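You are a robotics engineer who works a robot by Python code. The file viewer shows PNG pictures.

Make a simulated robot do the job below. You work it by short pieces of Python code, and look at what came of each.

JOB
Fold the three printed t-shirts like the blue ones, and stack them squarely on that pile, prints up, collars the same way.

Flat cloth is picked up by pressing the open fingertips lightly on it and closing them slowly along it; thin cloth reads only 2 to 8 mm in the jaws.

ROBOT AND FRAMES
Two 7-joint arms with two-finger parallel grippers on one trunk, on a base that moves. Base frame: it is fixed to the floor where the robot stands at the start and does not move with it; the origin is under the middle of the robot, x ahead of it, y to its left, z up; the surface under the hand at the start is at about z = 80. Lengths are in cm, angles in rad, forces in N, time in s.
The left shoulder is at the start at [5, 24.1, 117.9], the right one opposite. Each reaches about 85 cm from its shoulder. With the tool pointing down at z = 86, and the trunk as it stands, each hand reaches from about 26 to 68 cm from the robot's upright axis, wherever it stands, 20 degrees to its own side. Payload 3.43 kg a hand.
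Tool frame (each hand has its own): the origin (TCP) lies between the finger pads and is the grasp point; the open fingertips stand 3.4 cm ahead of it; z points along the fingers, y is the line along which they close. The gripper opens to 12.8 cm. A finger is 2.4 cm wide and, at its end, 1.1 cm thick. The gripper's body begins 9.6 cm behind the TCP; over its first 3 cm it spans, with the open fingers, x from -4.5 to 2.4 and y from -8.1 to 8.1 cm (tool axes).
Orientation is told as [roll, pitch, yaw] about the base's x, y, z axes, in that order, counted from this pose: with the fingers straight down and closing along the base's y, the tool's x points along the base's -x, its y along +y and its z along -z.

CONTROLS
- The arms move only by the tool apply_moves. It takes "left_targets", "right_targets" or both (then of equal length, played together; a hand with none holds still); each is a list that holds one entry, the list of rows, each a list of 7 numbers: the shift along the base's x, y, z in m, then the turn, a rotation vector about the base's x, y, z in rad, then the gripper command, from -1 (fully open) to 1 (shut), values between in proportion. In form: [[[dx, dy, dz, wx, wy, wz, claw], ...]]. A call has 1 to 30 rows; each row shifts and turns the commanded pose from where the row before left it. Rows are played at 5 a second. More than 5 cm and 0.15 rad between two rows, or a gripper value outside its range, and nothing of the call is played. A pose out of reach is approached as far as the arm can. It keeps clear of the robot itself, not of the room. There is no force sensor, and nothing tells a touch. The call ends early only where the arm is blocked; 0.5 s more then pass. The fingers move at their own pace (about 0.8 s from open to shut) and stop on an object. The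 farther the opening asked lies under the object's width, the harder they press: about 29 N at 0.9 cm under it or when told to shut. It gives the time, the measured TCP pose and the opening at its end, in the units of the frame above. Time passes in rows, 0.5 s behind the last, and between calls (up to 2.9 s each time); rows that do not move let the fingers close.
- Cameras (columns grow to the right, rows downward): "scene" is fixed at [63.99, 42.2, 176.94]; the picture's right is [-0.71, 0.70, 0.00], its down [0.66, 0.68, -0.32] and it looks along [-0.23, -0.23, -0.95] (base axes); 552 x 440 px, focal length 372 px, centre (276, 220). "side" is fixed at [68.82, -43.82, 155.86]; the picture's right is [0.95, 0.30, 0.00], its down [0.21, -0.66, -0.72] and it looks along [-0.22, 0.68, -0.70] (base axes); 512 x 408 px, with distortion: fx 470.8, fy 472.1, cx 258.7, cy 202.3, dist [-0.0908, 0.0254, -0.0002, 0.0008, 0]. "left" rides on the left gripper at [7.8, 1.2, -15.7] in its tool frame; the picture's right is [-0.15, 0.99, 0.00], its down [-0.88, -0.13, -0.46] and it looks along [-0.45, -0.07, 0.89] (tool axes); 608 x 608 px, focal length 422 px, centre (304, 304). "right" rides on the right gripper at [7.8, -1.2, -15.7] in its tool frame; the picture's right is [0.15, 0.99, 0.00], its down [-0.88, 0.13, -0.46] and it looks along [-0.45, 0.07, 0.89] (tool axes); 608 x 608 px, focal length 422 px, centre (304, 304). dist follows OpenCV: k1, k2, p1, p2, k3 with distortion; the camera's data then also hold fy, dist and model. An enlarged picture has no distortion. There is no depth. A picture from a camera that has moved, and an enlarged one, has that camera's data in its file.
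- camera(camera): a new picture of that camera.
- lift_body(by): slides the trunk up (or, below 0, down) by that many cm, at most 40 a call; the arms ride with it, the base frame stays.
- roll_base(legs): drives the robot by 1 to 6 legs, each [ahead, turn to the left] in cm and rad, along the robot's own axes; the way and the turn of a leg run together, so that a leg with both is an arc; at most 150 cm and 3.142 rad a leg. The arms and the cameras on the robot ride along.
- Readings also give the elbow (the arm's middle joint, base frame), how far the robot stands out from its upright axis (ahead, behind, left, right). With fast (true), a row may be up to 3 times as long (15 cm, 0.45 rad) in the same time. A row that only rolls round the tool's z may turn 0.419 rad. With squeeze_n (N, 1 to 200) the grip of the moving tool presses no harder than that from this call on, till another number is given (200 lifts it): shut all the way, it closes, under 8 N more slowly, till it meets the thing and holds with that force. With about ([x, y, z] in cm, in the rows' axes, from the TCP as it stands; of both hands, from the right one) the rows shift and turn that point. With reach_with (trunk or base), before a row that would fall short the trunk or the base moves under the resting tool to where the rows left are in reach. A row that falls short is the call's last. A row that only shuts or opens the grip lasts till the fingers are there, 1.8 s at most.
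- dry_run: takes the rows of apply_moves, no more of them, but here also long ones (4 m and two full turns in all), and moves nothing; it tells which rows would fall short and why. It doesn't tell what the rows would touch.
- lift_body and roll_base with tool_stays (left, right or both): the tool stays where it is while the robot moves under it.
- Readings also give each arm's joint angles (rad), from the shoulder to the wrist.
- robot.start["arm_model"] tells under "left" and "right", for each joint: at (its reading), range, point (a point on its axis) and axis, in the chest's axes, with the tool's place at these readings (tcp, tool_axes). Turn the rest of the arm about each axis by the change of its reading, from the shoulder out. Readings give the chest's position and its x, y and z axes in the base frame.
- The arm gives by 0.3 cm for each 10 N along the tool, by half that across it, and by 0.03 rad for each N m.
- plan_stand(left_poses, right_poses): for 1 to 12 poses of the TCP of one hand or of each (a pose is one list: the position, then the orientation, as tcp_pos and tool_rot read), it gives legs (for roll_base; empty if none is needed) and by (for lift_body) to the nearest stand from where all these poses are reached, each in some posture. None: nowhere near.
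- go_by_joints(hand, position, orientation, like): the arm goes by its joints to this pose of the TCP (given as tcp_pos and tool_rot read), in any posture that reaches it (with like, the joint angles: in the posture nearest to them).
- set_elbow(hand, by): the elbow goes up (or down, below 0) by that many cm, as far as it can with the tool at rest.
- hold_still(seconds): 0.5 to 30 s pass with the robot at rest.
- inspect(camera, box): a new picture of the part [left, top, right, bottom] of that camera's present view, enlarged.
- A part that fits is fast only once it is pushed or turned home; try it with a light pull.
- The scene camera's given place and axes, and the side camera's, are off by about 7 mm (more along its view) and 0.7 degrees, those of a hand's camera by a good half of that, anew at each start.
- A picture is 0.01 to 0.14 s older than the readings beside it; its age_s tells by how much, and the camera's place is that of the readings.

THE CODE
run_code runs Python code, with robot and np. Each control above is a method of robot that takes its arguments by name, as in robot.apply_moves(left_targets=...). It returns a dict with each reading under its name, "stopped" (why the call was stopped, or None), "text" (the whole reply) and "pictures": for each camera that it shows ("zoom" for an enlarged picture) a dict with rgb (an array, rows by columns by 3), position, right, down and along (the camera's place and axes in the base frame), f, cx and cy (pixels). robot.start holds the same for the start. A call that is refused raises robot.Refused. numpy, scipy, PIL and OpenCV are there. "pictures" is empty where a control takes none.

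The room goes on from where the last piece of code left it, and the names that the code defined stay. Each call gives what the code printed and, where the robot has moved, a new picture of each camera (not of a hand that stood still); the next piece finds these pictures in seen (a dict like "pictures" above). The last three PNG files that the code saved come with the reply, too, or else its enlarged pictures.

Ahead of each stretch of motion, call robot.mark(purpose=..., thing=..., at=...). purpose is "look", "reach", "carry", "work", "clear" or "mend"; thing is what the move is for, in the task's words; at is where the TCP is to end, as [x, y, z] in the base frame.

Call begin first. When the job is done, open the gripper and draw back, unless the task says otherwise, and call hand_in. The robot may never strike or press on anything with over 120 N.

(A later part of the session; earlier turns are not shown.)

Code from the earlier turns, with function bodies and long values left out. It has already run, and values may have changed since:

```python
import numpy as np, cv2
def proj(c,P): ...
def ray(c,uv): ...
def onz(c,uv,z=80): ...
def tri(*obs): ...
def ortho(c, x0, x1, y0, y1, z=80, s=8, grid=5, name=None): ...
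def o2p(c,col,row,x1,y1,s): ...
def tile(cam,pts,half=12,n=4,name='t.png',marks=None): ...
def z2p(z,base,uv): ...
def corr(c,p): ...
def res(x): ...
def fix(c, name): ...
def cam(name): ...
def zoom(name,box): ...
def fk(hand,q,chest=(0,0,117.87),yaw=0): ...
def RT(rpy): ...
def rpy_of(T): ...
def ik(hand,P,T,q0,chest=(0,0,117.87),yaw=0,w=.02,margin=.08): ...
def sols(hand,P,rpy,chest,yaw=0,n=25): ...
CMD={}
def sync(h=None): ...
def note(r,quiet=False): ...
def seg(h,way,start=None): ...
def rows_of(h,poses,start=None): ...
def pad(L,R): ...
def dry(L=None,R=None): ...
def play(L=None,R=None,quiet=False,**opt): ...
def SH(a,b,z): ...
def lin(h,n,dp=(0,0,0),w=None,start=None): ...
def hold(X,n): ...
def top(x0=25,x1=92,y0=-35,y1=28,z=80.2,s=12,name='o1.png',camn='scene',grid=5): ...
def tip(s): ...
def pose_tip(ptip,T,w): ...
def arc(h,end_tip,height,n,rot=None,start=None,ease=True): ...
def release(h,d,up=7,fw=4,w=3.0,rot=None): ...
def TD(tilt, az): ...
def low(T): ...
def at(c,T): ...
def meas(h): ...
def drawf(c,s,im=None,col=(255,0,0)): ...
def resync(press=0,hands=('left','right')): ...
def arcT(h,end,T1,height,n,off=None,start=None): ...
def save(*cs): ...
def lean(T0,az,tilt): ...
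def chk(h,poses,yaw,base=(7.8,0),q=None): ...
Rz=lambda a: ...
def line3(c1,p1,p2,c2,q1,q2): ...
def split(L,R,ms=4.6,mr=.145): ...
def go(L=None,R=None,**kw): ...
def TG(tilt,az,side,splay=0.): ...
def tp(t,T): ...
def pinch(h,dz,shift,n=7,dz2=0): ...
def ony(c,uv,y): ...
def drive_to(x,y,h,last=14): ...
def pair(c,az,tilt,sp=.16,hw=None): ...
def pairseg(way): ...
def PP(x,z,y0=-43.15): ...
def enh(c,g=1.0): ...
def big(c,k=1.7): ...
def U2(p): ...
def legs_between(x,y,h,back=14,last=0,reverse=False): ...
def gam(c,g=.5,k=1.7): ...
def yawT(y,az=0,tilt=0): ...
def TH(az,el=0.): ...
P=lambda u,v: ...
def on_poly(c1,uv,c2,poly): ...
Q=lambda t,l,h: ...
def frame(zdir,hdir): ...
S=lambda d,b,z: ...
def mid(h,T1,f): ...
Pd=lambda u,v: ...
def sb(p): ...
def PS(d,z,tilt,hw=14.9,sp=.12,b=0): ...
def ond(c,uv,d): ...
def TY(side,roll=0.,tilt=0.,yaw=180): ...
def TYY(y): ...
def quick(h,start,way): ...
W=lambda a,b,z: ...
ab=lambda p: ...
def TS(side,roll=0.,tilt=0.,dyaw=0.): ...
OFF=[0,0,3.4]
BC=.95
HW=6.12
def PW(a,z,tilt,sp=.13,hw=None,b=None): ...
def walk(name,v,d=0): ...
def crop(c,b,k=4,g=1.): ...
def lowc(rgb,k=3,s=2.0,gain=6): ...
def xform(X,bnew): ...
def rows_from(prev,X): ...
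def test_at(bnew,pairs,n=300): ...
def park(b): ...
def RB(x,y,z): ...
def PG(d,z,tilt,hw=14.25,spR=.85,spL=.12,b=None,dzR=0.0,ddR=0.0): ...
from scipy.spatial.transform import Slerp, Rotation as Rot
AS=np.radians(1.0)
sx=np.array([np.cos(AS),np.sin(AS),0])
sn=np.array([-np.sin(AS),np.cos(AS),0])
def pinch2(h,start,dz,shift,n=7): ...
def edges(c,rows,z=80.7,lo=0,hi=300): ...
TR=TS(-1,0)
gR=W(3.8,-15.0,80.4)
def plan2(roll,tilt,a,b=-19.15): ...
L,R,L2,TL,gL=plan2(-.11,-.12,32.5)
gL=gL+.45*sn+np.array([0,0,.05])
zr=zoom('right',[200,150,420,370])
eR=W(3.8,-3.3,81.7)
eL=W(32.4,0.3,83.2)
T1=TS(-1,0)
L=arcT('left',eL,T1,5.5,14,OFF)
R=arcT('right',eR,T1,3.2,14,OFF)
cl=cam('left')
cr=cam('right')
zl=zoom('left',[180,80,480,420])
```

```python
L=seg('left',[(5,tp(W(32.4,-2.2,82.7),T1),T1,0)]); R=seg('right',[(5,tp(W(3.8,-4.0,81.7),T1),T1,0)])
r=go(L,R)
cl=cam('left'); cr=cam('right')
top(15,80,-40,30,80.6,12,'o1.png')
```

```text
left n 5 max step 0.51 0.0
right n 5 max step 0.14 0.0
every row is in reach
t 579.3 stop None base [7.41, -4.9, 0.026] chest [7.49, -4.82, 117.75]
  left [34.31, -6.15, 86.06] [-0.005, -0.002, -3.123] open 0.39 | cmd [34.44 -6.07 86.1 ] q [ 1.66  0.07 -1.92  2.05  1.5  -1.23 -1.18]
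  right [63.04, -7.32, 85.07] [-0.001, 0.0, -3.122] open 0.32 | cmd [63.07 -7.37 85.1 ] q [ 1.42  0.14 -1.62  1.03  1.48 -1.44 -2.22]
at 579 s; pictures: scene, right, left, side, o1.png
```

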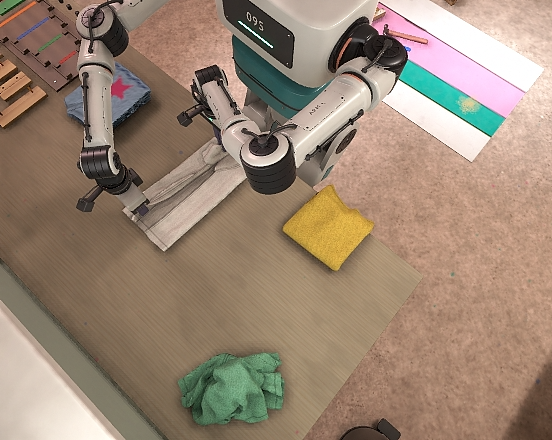

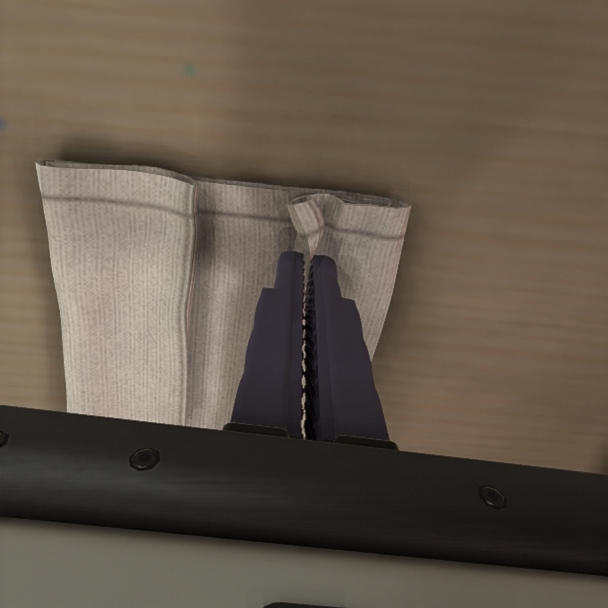

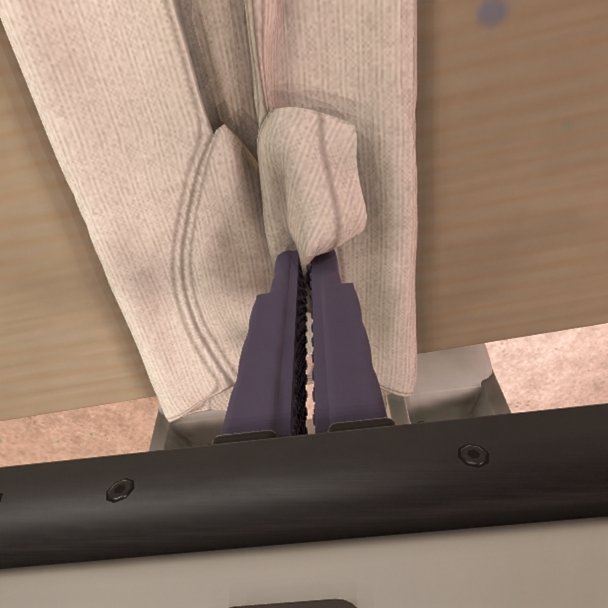

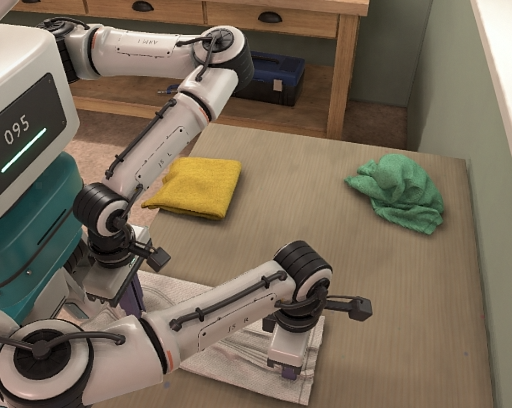

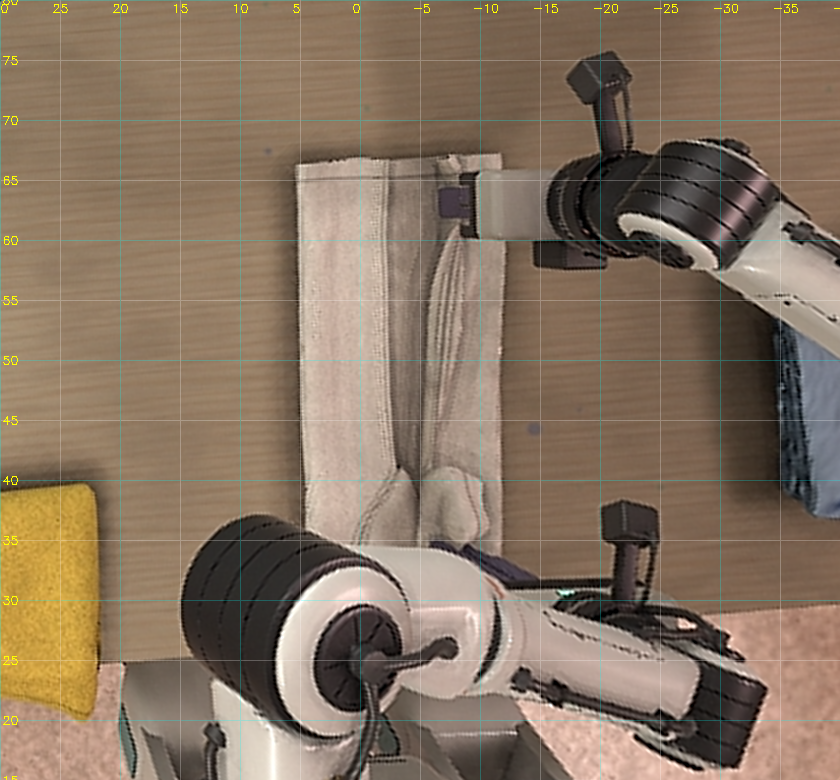

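```python
print('right edge',[ab(onz(cr,uv,80.7)) for uv in [(411,205),(390,300)]],[ab(onz(cl,uv,80.7)) for uv in [(416,3),(416,180),(417,380)]])
robot.mark(purpose='clear',thing='grey t-shirt, right flap',at=[float(v) for v in tp(W(3.8,2,86),T1)])
R=seg('right',[(3,tp(W(3.8,-4.0,81.9),T1),T1,2.8),(3,tp(W(3.8,-1.2,81.7),T1),T1,3.0),(3,tp(W(3.8,1.6,81.9),T1),T1,3.0),(3,tp(W(3.8,1.5,87),T1),T1,3.4)])
L=seg('left',[(3,tp(W(32.2,-2.6,83.0),T1),T1,3.8),(3,tp(W(31.2,1.0,83.1),T1),T1,3.8),(3,tp(W(30.7,5.5,83.1),T1),T1,3.8),(3,tp(W(29,7,89),T1),T1,3.8)])
r=go(L,R)
top(15,80,-40,30,80.6,12,'o1.png')
```

```text
right edge [array([-0.1, -8.3, 80.7]), array([ 4.9, -8.6, 80.7])] [array([22.3, -8. , 80.7]), array([29.2, -7.9, 80.7]), array([41.1, -7.6, 80.7])]
left n 12 max step 2.94 0.0
right n 12 max step 2.41 0.0
every row is in reach
t 582.4 stop None base [7.41, -4.9, 0.026] chest [7.48, -4.8, 117.7]
  left [37.66, 3.12, 92.5] [-0.004, -0.002, -3.123] open 3.78 | cmd [37.68  3.19 92.4 ] q [ 1.85  0.44 -1.89  2.22  1.66 -1.27 -1.42]
  right [62.78, -1.78, 90.36] [-0.001, 0.002, -3.122] open 3.4 | cmd [62.97 -1.87 90.4 ] q [ 1.5  -0.02 -1.59  0.91  1.53 -1.52 -2.2 ]
at 582 s; pictures: scene, right, left, side, o1.png
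```

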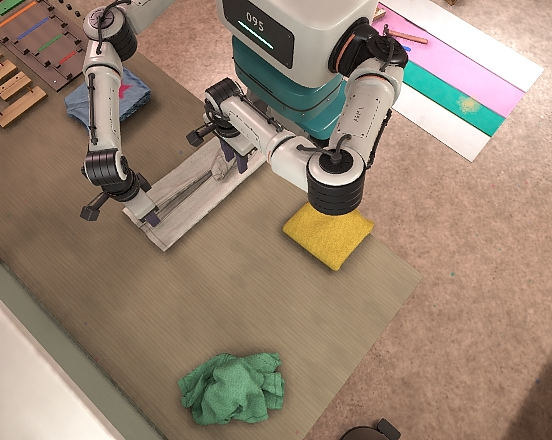

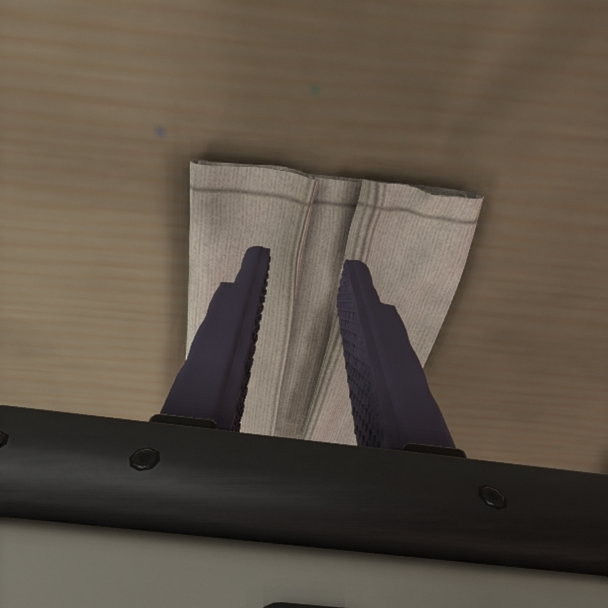

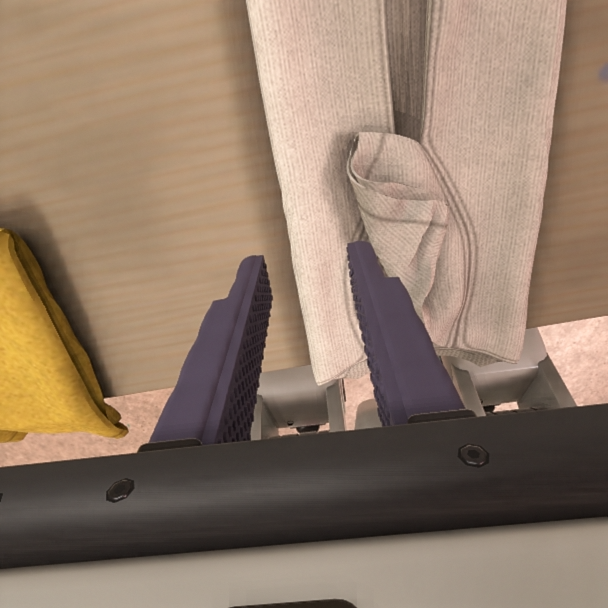

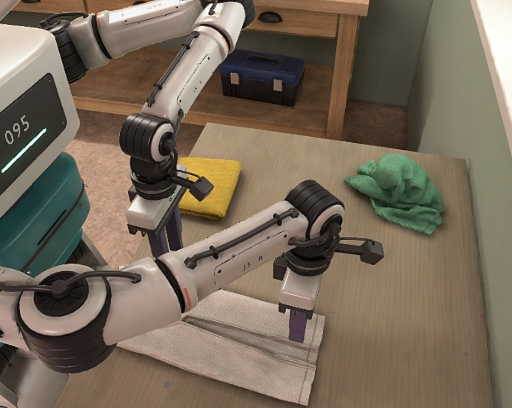

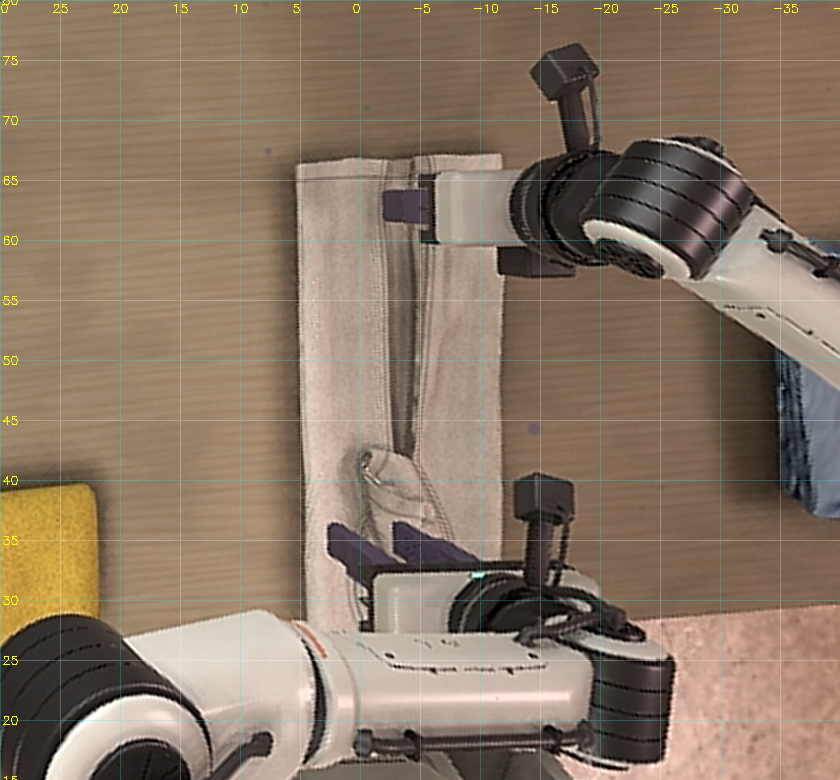

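```python
cl=cam('left'); cr=cam('right')
print('left edge',[ab(onz(cr,uv,80.7)) for uv in [(190,162),(187,350)]],[ab(onz(cl,uv,80.7)) for uv in [(247,3),(282,200),(316,383)]])
print('right edge',[ab(onz(cr,uv,80.7)) for uv in [(484,198),(428,360)]],[ab(onz(cl,uv,80.7)) for uv in [(566,3),(548,180),(521,358)]])
zl=zoom('left',[290,110,550,390]); zs=zoom('scene',[195,130,275,200]); save(gam(zl,1,1.5),gam(zs,1,1.5))
```

```text
left edge [array([ 0.3,  8.6, 80.7]), array([13.1,  8.4, 80.7])] [array([16.9,  8.5, 80.7]), array([27.3,  8.4, 80.7]), array([42. ,  8.2, 80.7])]
right edge [array([-0.3, -8.5, 80.7]), array([11.3, -8.5, 80.7])] [array([19.3, -8. , 80.7]), array([28.5, -8.1, 80.7]), array([41.9, -7.7, 80.7])]
at 582 s; pictures: p0.png, p1.png
```

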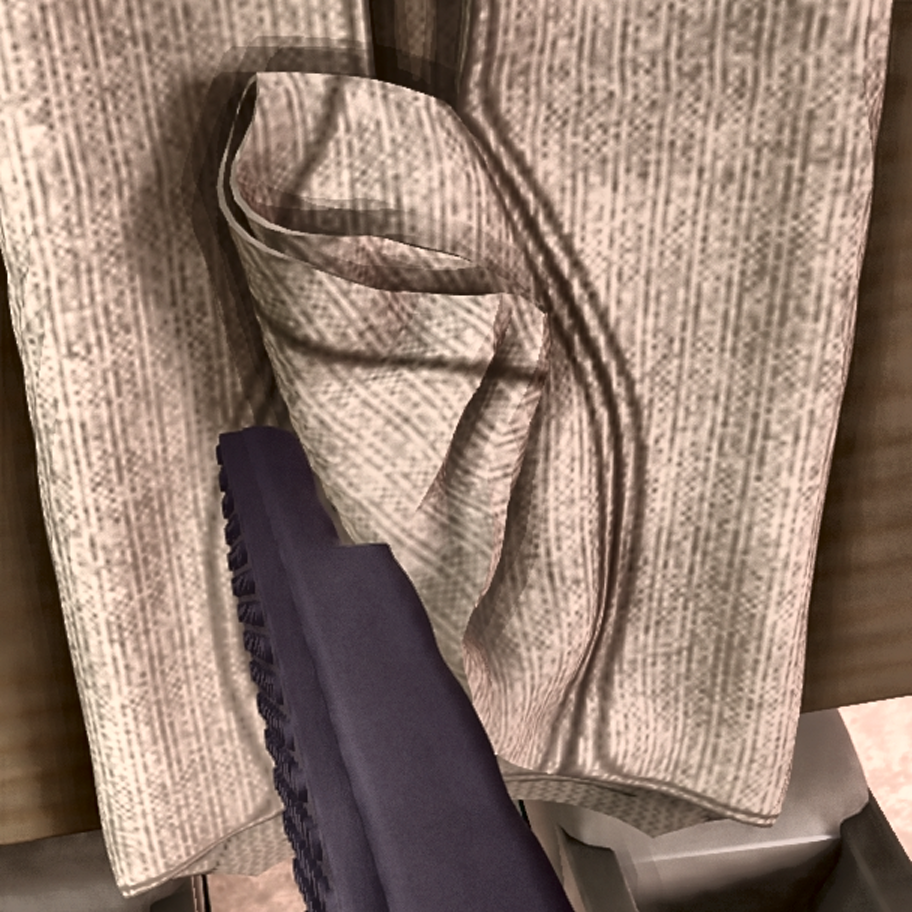

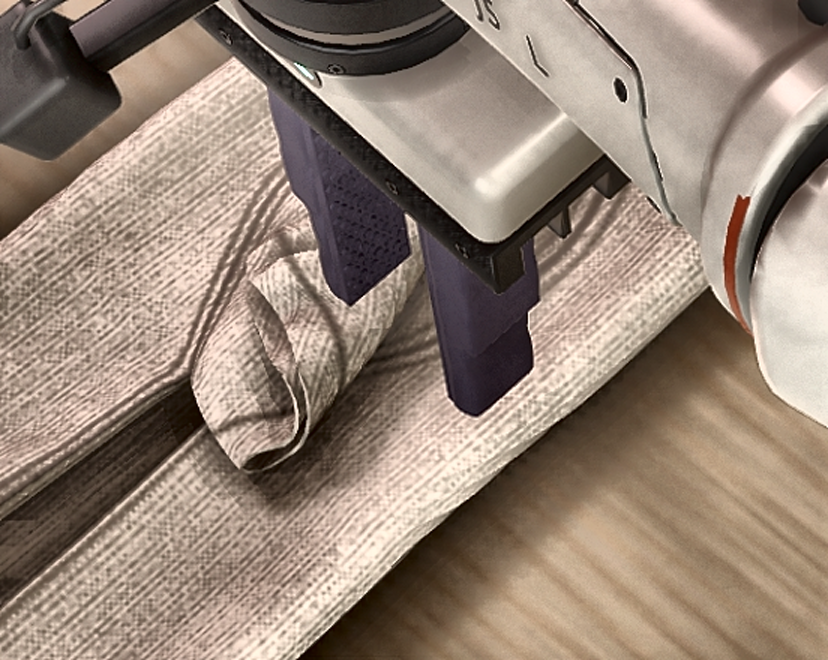

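```python
resync()
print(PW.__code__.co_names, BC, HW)
BC=0.05; HW=6.1
robot.mark(purpose='work',thing='grey t-shirt, pat the sleeves flat',at=[float(v) for v in tp(W(28.5,.8,81.5),T1)])
L=seg('left',[(4,tp(W(28.3,1.0,85.5),T1),T1,2.2),(3,tp(W(28.3,1.0,81.5),T1),T1,2.2)]); L+=hold(L,1)
L+=seg('left',[(2,tp(W(29.5,.8,85),T1),T1,2.2),(2,tp(W(33,-.2,85),T1),T1,2.2),(3,tp(W(33.3,-.3,81.6),T1),T1,2.2)],start=L[-1]); L+=hold(L,1)
L+=seg('left',[(3,tp(W(32,1,88),T1),T1,3.0)],start=L[-1])
TLh=TG(-.15,AS,1,.13); TRh=TG(-.15,AS,-1,.13)
gL=W(0.4+1.45,BC+HW,80.4); gR=W(-0.2+1.45,BC-HW,80.4)
R=seg('right',[(12,tp(gR+[0,0,6]-sn*1.0,TRh),TRh,3.8)])
r=go(L,R)
robot.mark(purpose='reach',thing='grey t-shirt, hem',at=[float(v) for v in tp(gL,TLh)])
Tm=Slerp([0,1],Rot.from_matrix([T1,TLh]))(.7).as_matrix()
L=seg('left',[(8,tp(W(12,9,90),Tm),Tm,3.8),(5,tp(gL+[0,0,3],TLh),TLh,3.8)])
R=seg('right',[(13,tp(gR+[0,0,3],TRh),TRh,3.8)])
r=go(L,R)
zr=zoom('right',[180,130,440,390]); zl=zoom('left',[180,130,440,390])
save(drawf(zl,dict(p=tp(gL,TLh),T=TLh,w=3.8)),drawf(zr,dict(p=tp(gR,TRh),T=TRh,w=3.8)))
```

```text
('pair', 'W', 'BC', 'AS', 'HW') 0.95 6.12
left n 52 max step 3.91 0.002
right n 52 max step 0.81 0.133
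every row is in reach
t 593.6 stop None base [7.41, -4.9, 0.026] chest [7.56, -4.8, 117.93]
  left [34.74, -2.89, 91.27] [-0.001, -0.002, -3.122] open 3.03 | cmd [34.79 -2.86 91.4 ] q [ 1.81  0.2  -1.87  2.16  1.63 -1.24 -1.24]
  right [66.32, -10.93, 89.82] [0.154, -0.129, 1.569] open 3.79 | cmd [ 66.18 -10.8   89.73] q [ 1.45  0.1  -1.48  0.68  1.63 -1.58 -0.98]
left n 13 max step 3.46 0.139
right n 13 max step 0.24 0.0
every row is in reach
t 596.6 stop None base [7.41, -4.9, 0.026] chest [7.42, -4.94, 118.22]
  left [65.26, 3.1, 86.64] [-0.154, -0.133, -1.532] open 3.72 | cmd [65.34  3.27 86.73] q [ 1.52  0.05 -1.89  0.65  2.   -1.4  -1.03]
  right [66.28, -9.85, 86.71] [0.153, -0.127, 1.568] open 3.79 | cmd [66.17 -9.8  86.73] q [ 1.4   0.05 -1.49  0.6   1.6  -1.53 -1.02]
at 597 s; pictures: scene, right, left, side, p0.png, p1.png
```

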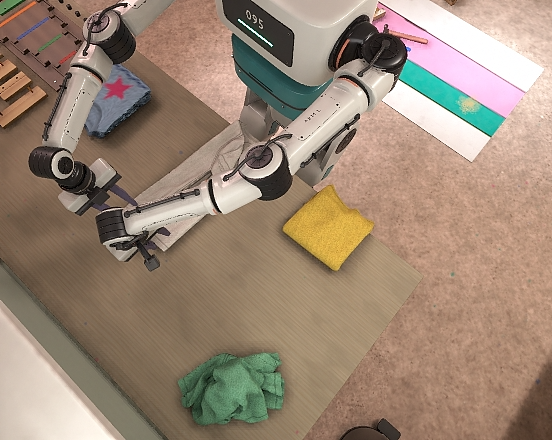

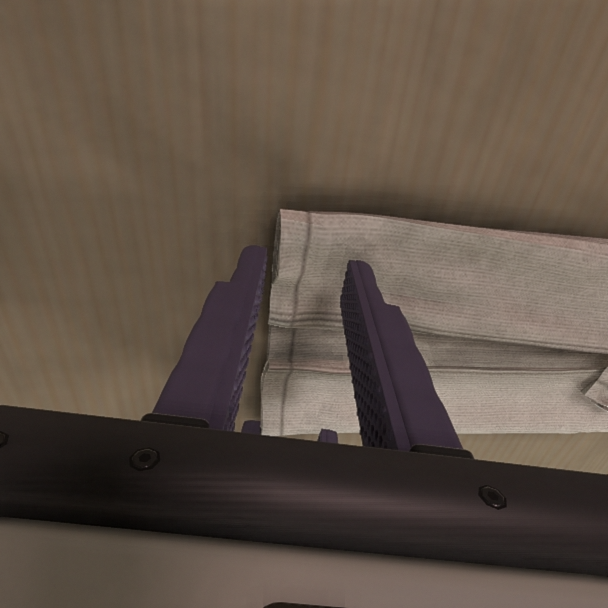

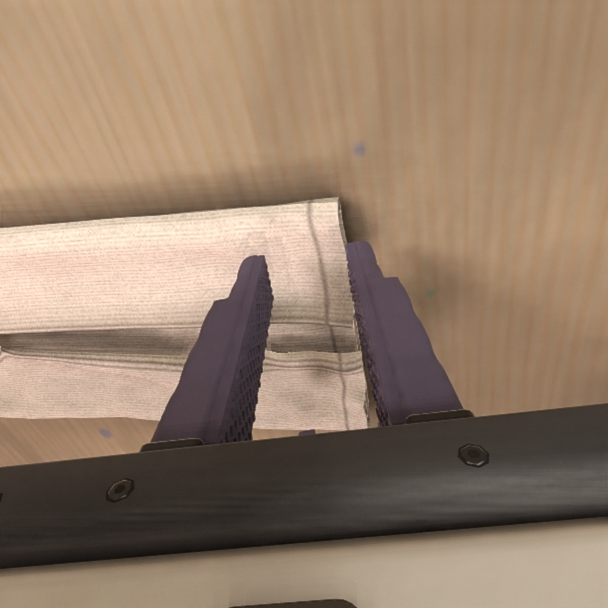

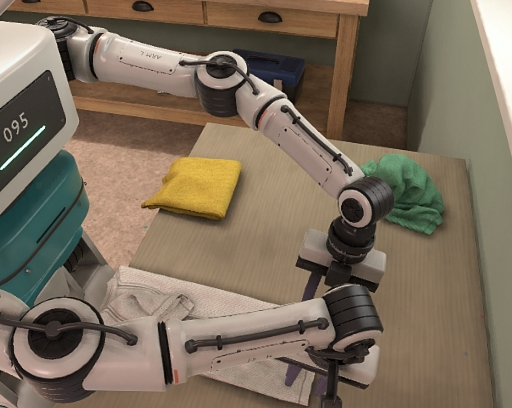

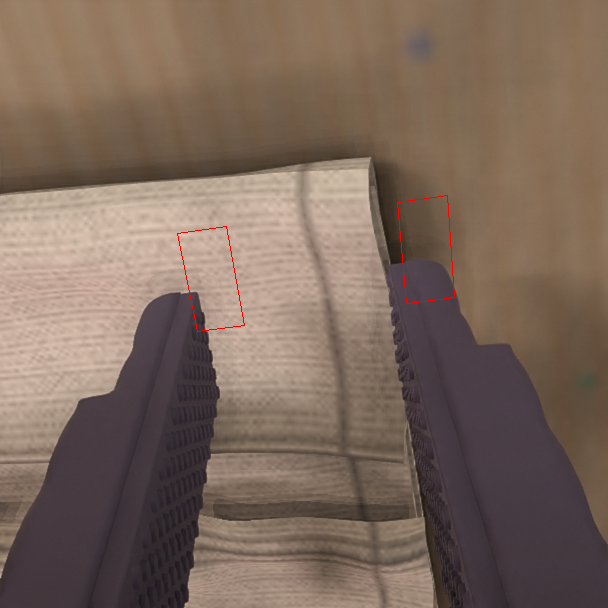

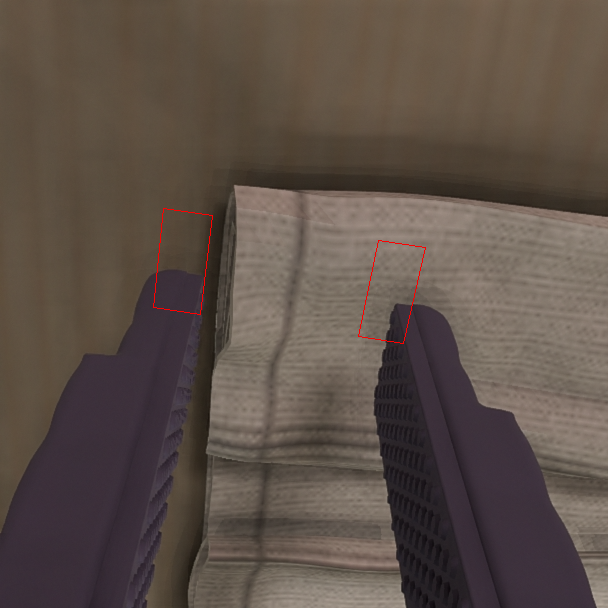

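```python
gL=gL+.2*sx; gR=gR+.15*sx
L=seg('left',[(4,tp(gL+[0,0,.15],TLh),TLh,3.8)]); R=seg('right',[(4,tp(gR+[0,0,.15],TRh),TRh,3.8)])
L+=pinch2('left',L[-1],-.2,-1.6*sx+np.array([0,0,-.15])); R+=pinch2('right',R[-1],-.2,-1.6*sx+np.array([0,0,-.15]))
r=go(L,R)
print(ab(tip(meas('left'))),ab(tip(meas('right'))))
zr=zoom('right',[180,150,440,410]); zl=zoom('left',[180,150,440,410]); save(zl,zr)
```

```text
left n 24 max step 1.62 0.0
right n 24 max step 1.62 0.0
every row is in reach
t 601.5 stop None base [7.41, -4.9, 0.026] chest [7.33, -4.88, 118.05]
  left [64.02, 3.27, 83.73] [-0.146, -0.13, -1.536] open 0.67 | cmd [63.94  3.24 83.53] q [ 1.5   0.1  -1.92  0.76  1.99 -1.32 -0.98]
  right [64.91, -9.76, 83.74] [0.151, -0.135, 1.569] open 0.25 | cmd [64.72 -9.83 83.53] q [ 1.36  0.1  -1.52  0.71  1.61 -1.47 -0.96]
[ 3.2  6.2 80.4] [ 2.5 -6.  80.4]
at 602 s; pictures: scene, right, left, side, p0.png, p1.png
```

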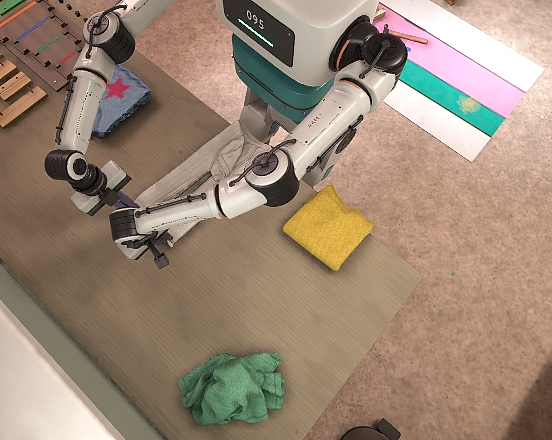

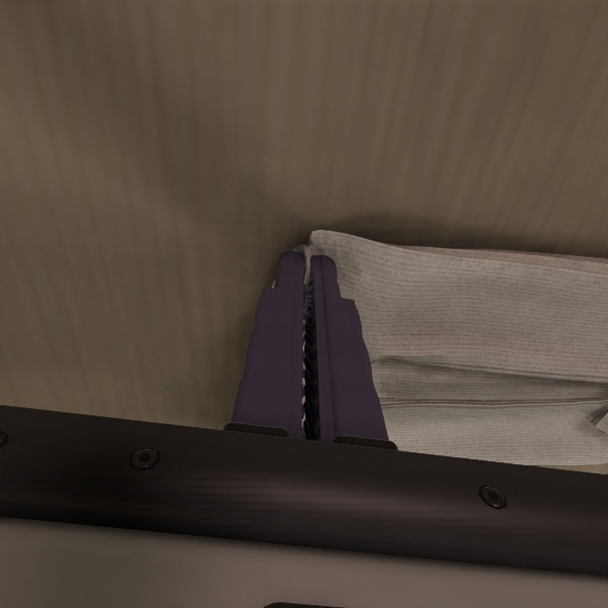

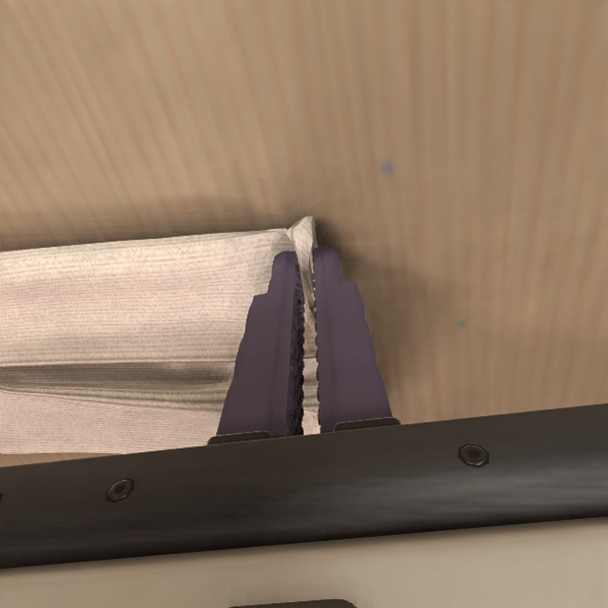

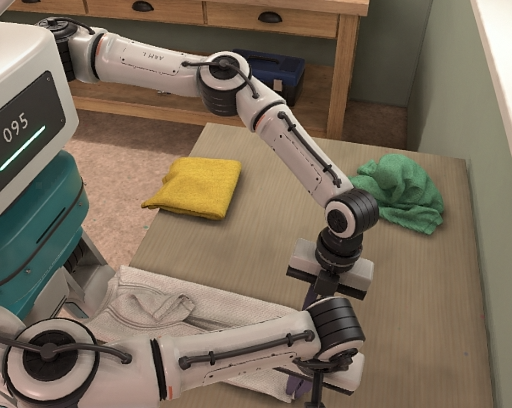

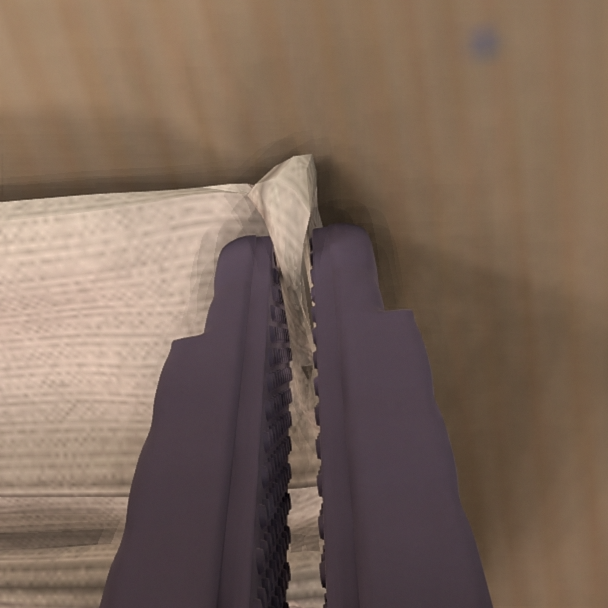

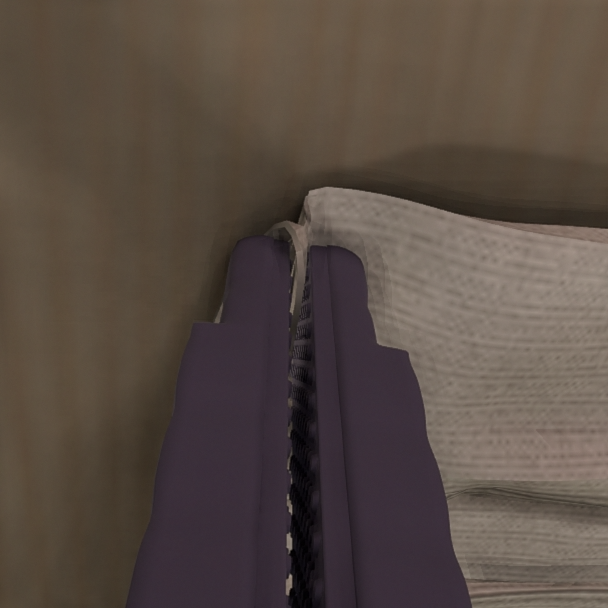

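```python
cd=cam('side'); cs=cam('scene')
t=tip(meas('right')); u=proj(cd,t); v=proj(cs,t); print(u,v)
z1=zoom('side',[u[0]-40,u[1]-50,u[0]+40,min(407,u[1]+20)]); z2=zoom('scene',[v[0]-25,v[1]-22,v[0]+25,v[1]+22]); z3=zoom('right',[250,205,360,315])
save(gam(z1,.7,1.5),gam(z2,.8,1.5),gam(z3,.7,1.3))
```

```text
[294.77 388.17] [136.12 209.95]
at 602 s; pictures: p0.png, p1.png, p2.png
```

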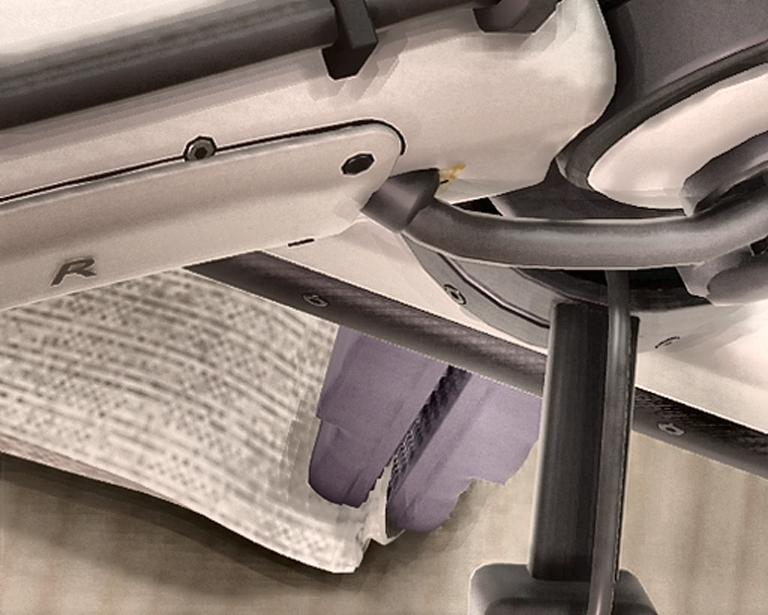

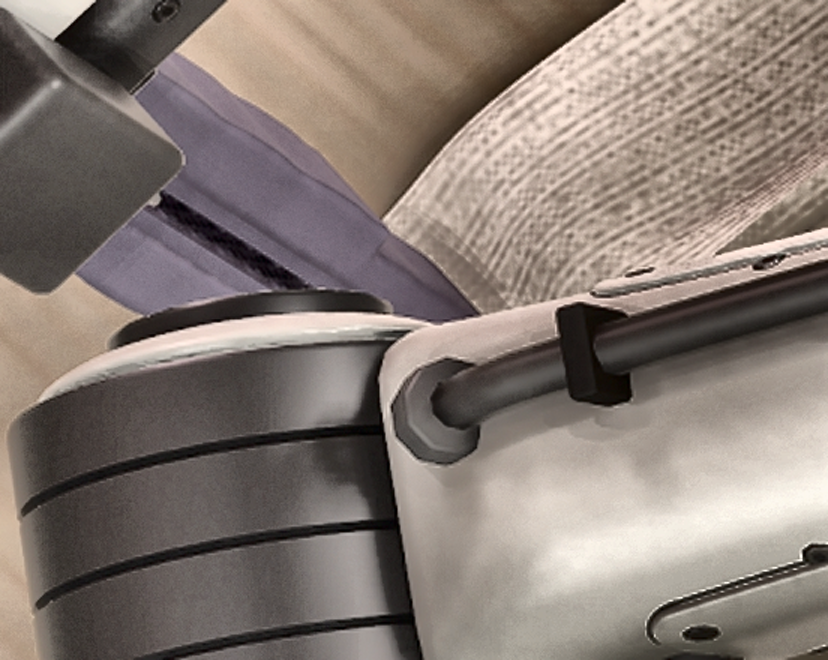

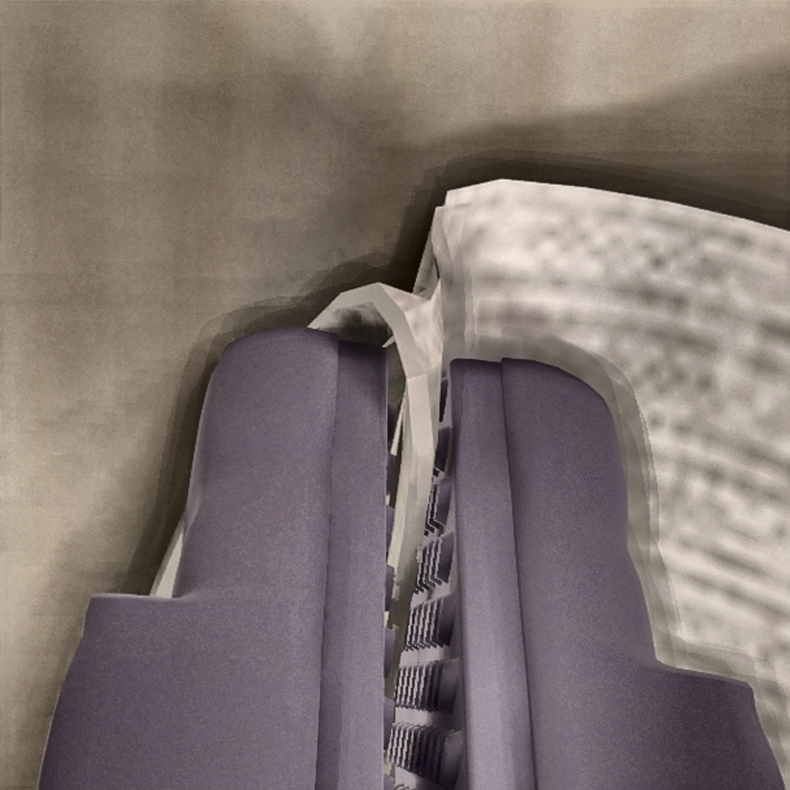

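```python
robot.mark(purpose='mend',thing='grey t-shirt, right hem corner',at=[float(v) for v in tp(gR,TRh)])
TRh2=TG(-.2,AS,-1,.08)
g2=W(1.2,-6.0,80.35)
R=seg('right',[(2,tp(W(2.2,-5.95,81.3),TRh),TRh,1.5),(4,tp(g2+[0,0,1.3],TRh2),TRh2,4.3)]); R+=hold(R,1)
R+=seg('right',[(3,tp(g2,TRh2),TRh2,4.3)],start=R[-1])
r=go(None,R)
print(ab(tip(meas('right'))))
z3=zoom('right',[220,180,400,360]); save(gam(z3,.7,1.3))
```

```text
right n 16 max step 1.62 0.071
every row is in reach
t 607.4 stop None base [7.4, -4.9, 0.028] chest [7.52, -4.85, 117.57]
  left [63.99, 3.29, 83.73] [-0.146, -0.132, -1.536] open 0.64 | cmd [63.94  3.24 83.53] q [ 1.52  0.09 -1.97  0.77  2.04 -1.31 -0.99]
  right [66.06, -9.59, 84.05] [0.199, -0.081, 1.574] open 4.3 | cmd [66.38 -9.58 83.67] q [ 1.3  -0.23 -0.33  0.19  0.39 -1.66 -1.26]
[ 1.5 -6.  80.7]
at 607 s; pictures: scene, right, side, p0.png
```

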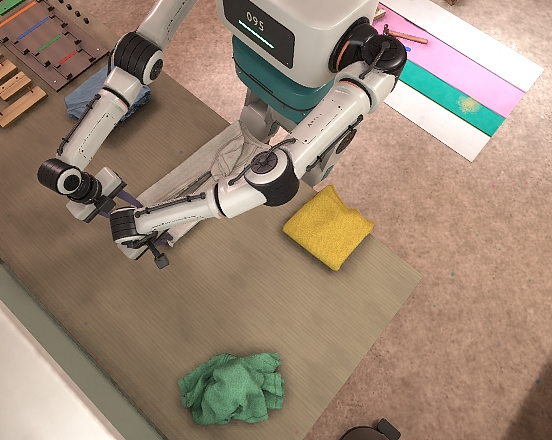

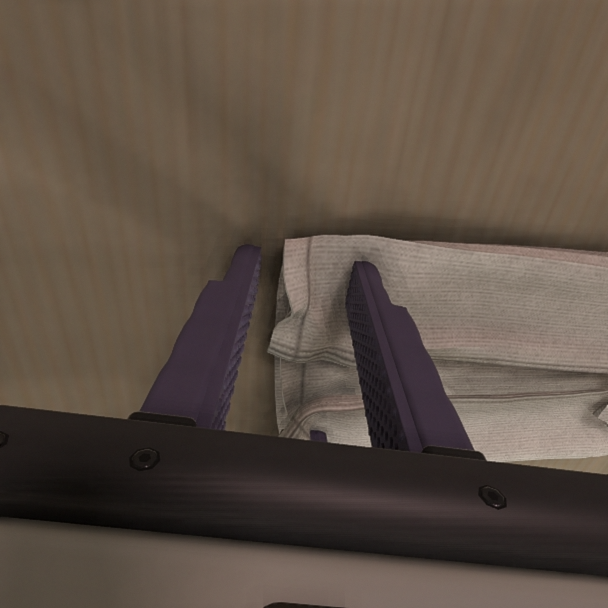

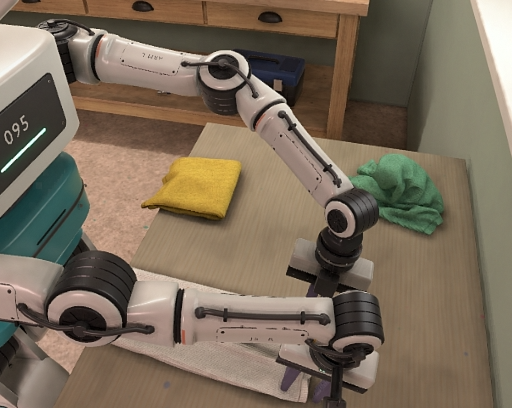

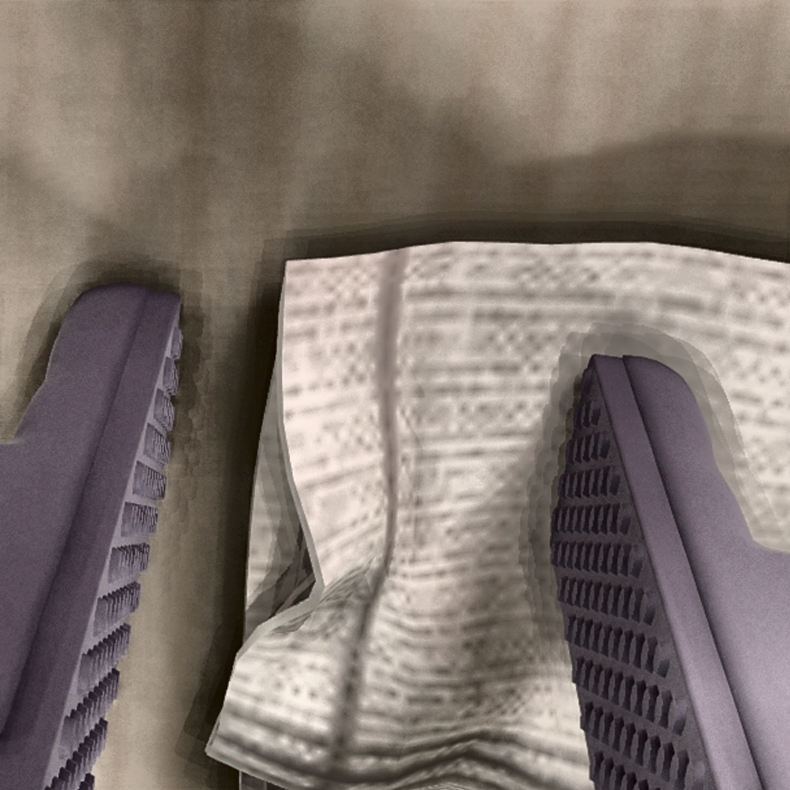

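```python
TRh3=TG(-.15,AS,-1,.03)
R=seg('right',[(3,tp(W(1.5,-6.0,80.3),TRh3),TRh3,4.0)])
R+=lin('right',8,dp=-1.75*sx+np.array([0,0,-.25]),w=0,start=R[-1]); R+=hold(R,2)
r=go(None,R)
print(ab(tip(meas('right'))))
z3=zoom('right',[250,205,360,315]); cd=cam('side'); u=proj(cd,tip(meas('right')))
z1=zoom('side',[u[0]-40,u[1]-50,u[0]+40,min(407,u[1]+20)])
save(gam(z3,.7,1.3),gam(z1,.7,1.5))
```

```text
right n 24 max step 2.08 0.047
every row is in reach
t 612.3 stop None base [7.41, -4.9, 0.026] chest [7.37, -4.93, 117.5]
  left [63.98, 3.28, 83.72] [-0.148, -0.13, -1.536] open 0.64 | cmd [63.94  3.24 83.53] q [ 1.53  0.1  -1.97  0.77  2.04 -1.31 -0.99]
  right [64.15, -9.55, 83.75] [0.145, -0.033, 1.578] open 0.7 | cmd [64.16 -9.45 83.41] q [ 1.04 -0.18 -0.38  0.73  0.34 -1.87 -1.14]
[ 3.2 -6.1 80.4]
at 612 s; pictures: scene, right, side, p0.png, p1.png
```

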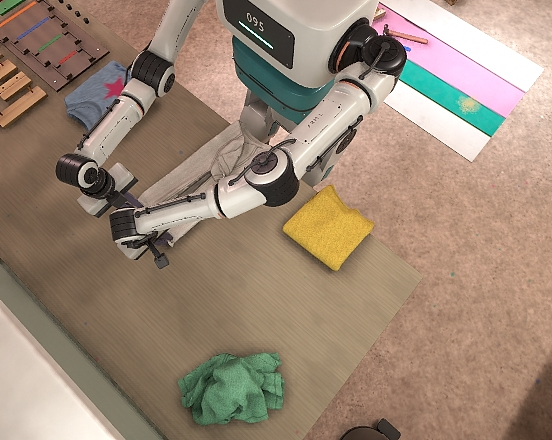

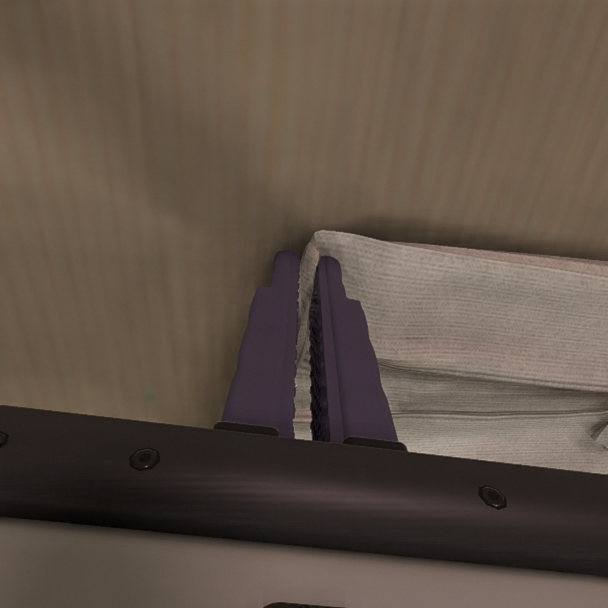

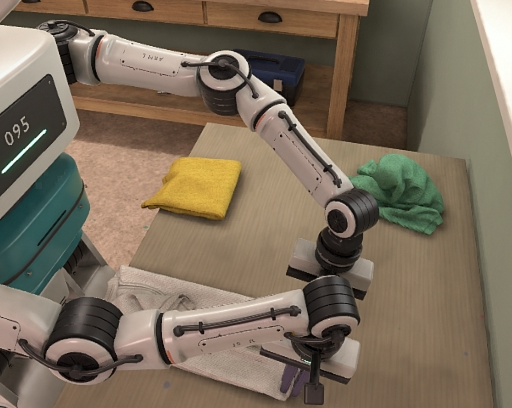

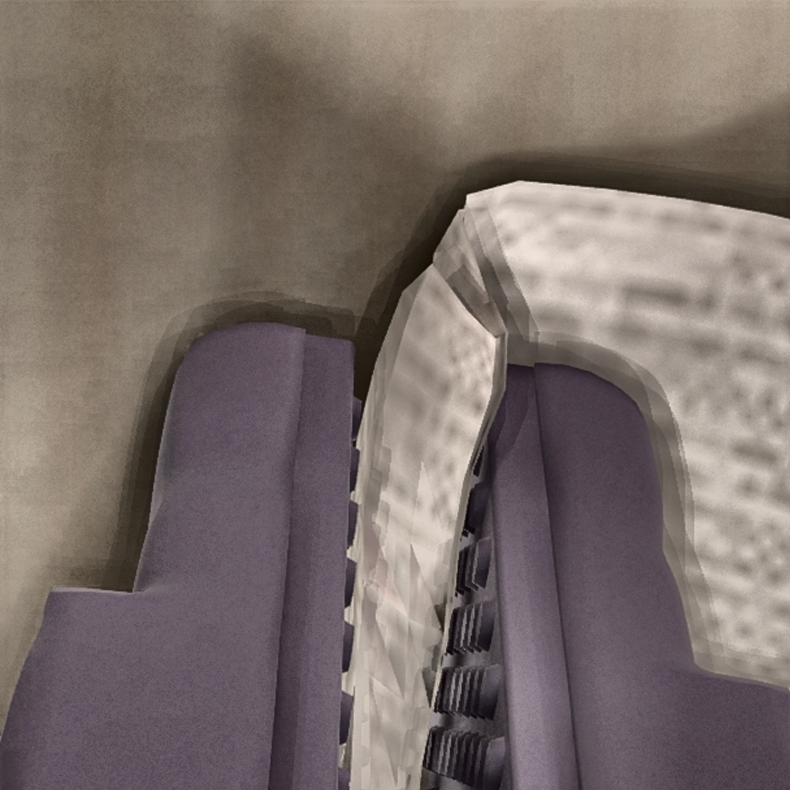

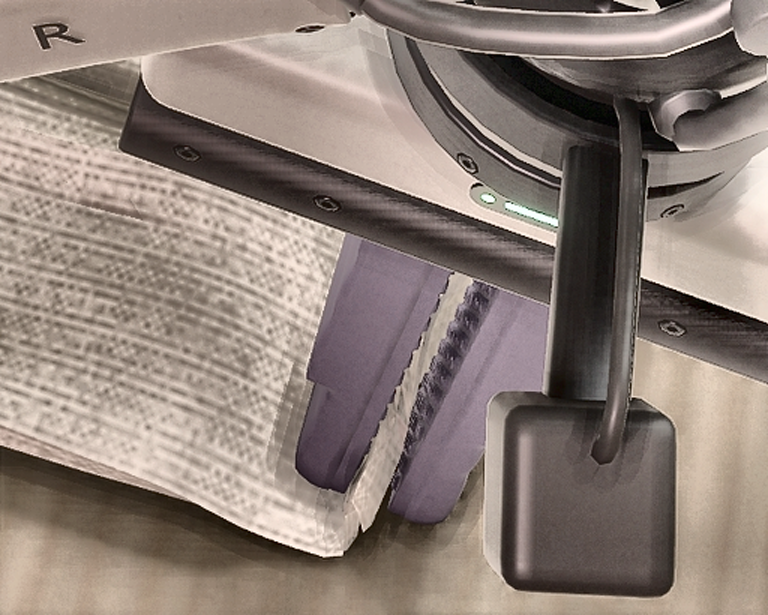

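```python
resync(); CMD['left']['w']=0; CMD['right']['w']=0
robot.mark(purpose='work',thing='grey t-shirt, fold hem to collar',at=[float(v) for v in W(42,0,83)])
L,R=pairseg([(5,PW(6.5,84.5,0),0),(6,PW(14.2,92,.45),0)])
r=go(L,R)
z1=zoom('side',[150,240,350,400]); save(gam(z1,.8,1.5))
```

```text
left n 11 max step 2.33 0.075
right n 11 max step 2.34 0.075
every row is in reach
t 615.1 stop None base [7.41, -4.9, 0.026] chest [7.5, -4.79, 117.74]
  left [50.89, 3.06, 94.78] [0.453, -0.126, -1.61] open 0.34 | cmd [51.02  3.02 95.04] q [ 2.07  0.45 -2.15  2.18  1.23 -0.95  0.23]
  right [51.05, -10.15, 95.0] [-0.448, -0.115, 1.648] open 0.44 | cmd [ 51.25 -10.06  95.04] q [ 0.77  0.3  -0.81  2.17  0.59 -2.01 -0.48]
at 615 s; pictures: scene, right, left, side, p0.png
```

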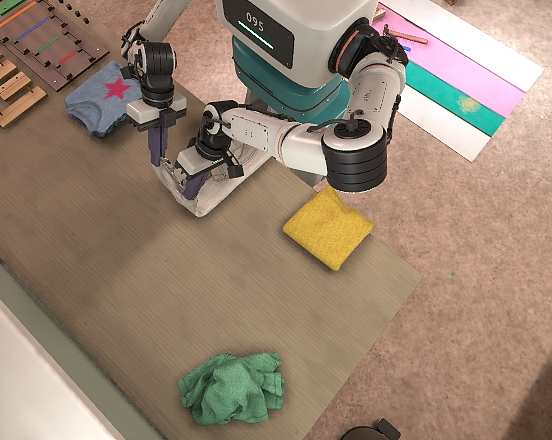

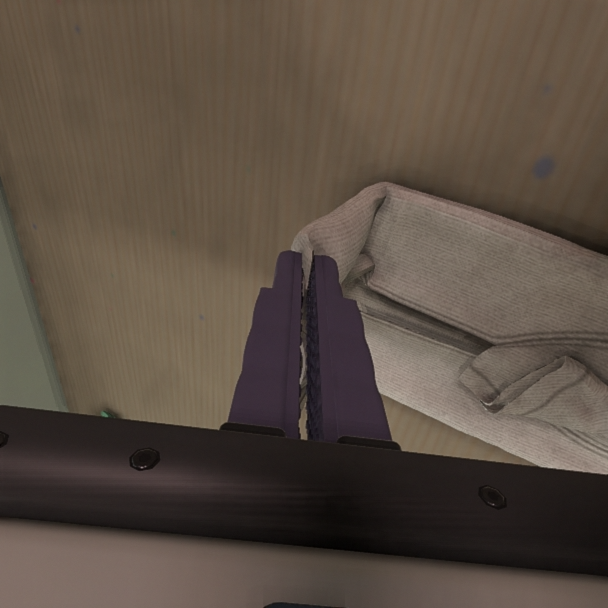

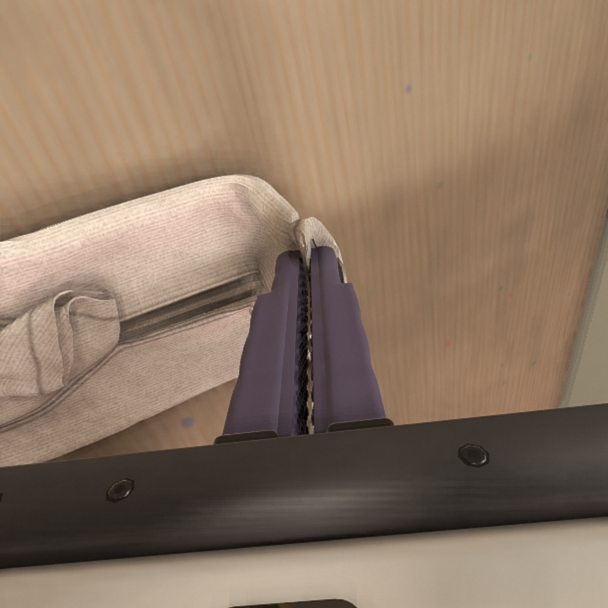

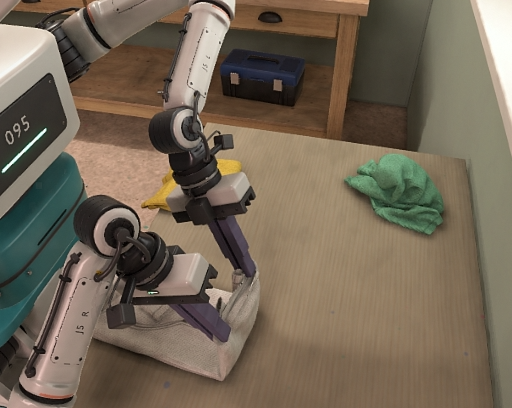

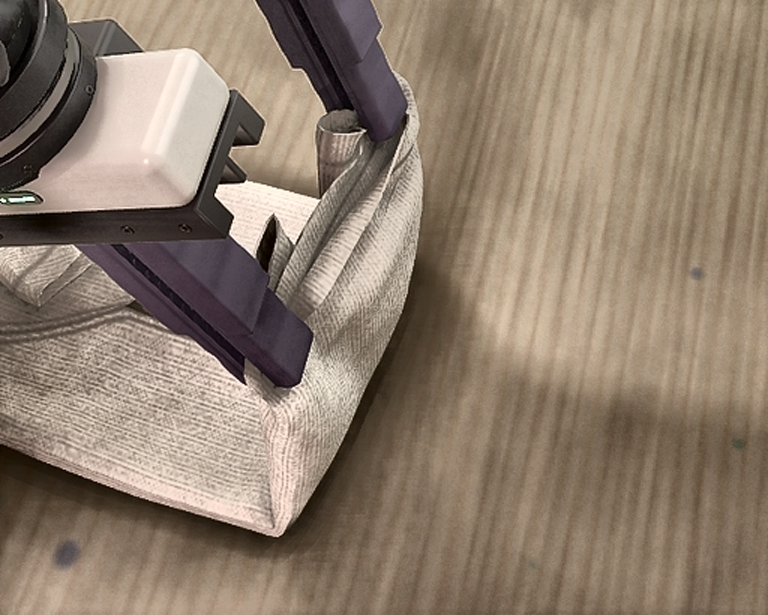

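```python
zl=zoom('left',[240,180,380,320]); cs=cam('scene'); v=proj(cs,W(14,0,90))
zs=zoom('scene',[v[0]-40,v[1]-32,v[0]+40,v[1]+32]); zd=zoom('side',[195,245,285,345])
save(gam(zl,1,1.3),gam(zs,1,1.6),gam(zd,.9,1.7))
```

```text
at 615 s; pictures: p0.png, p1.png, p2.png
```

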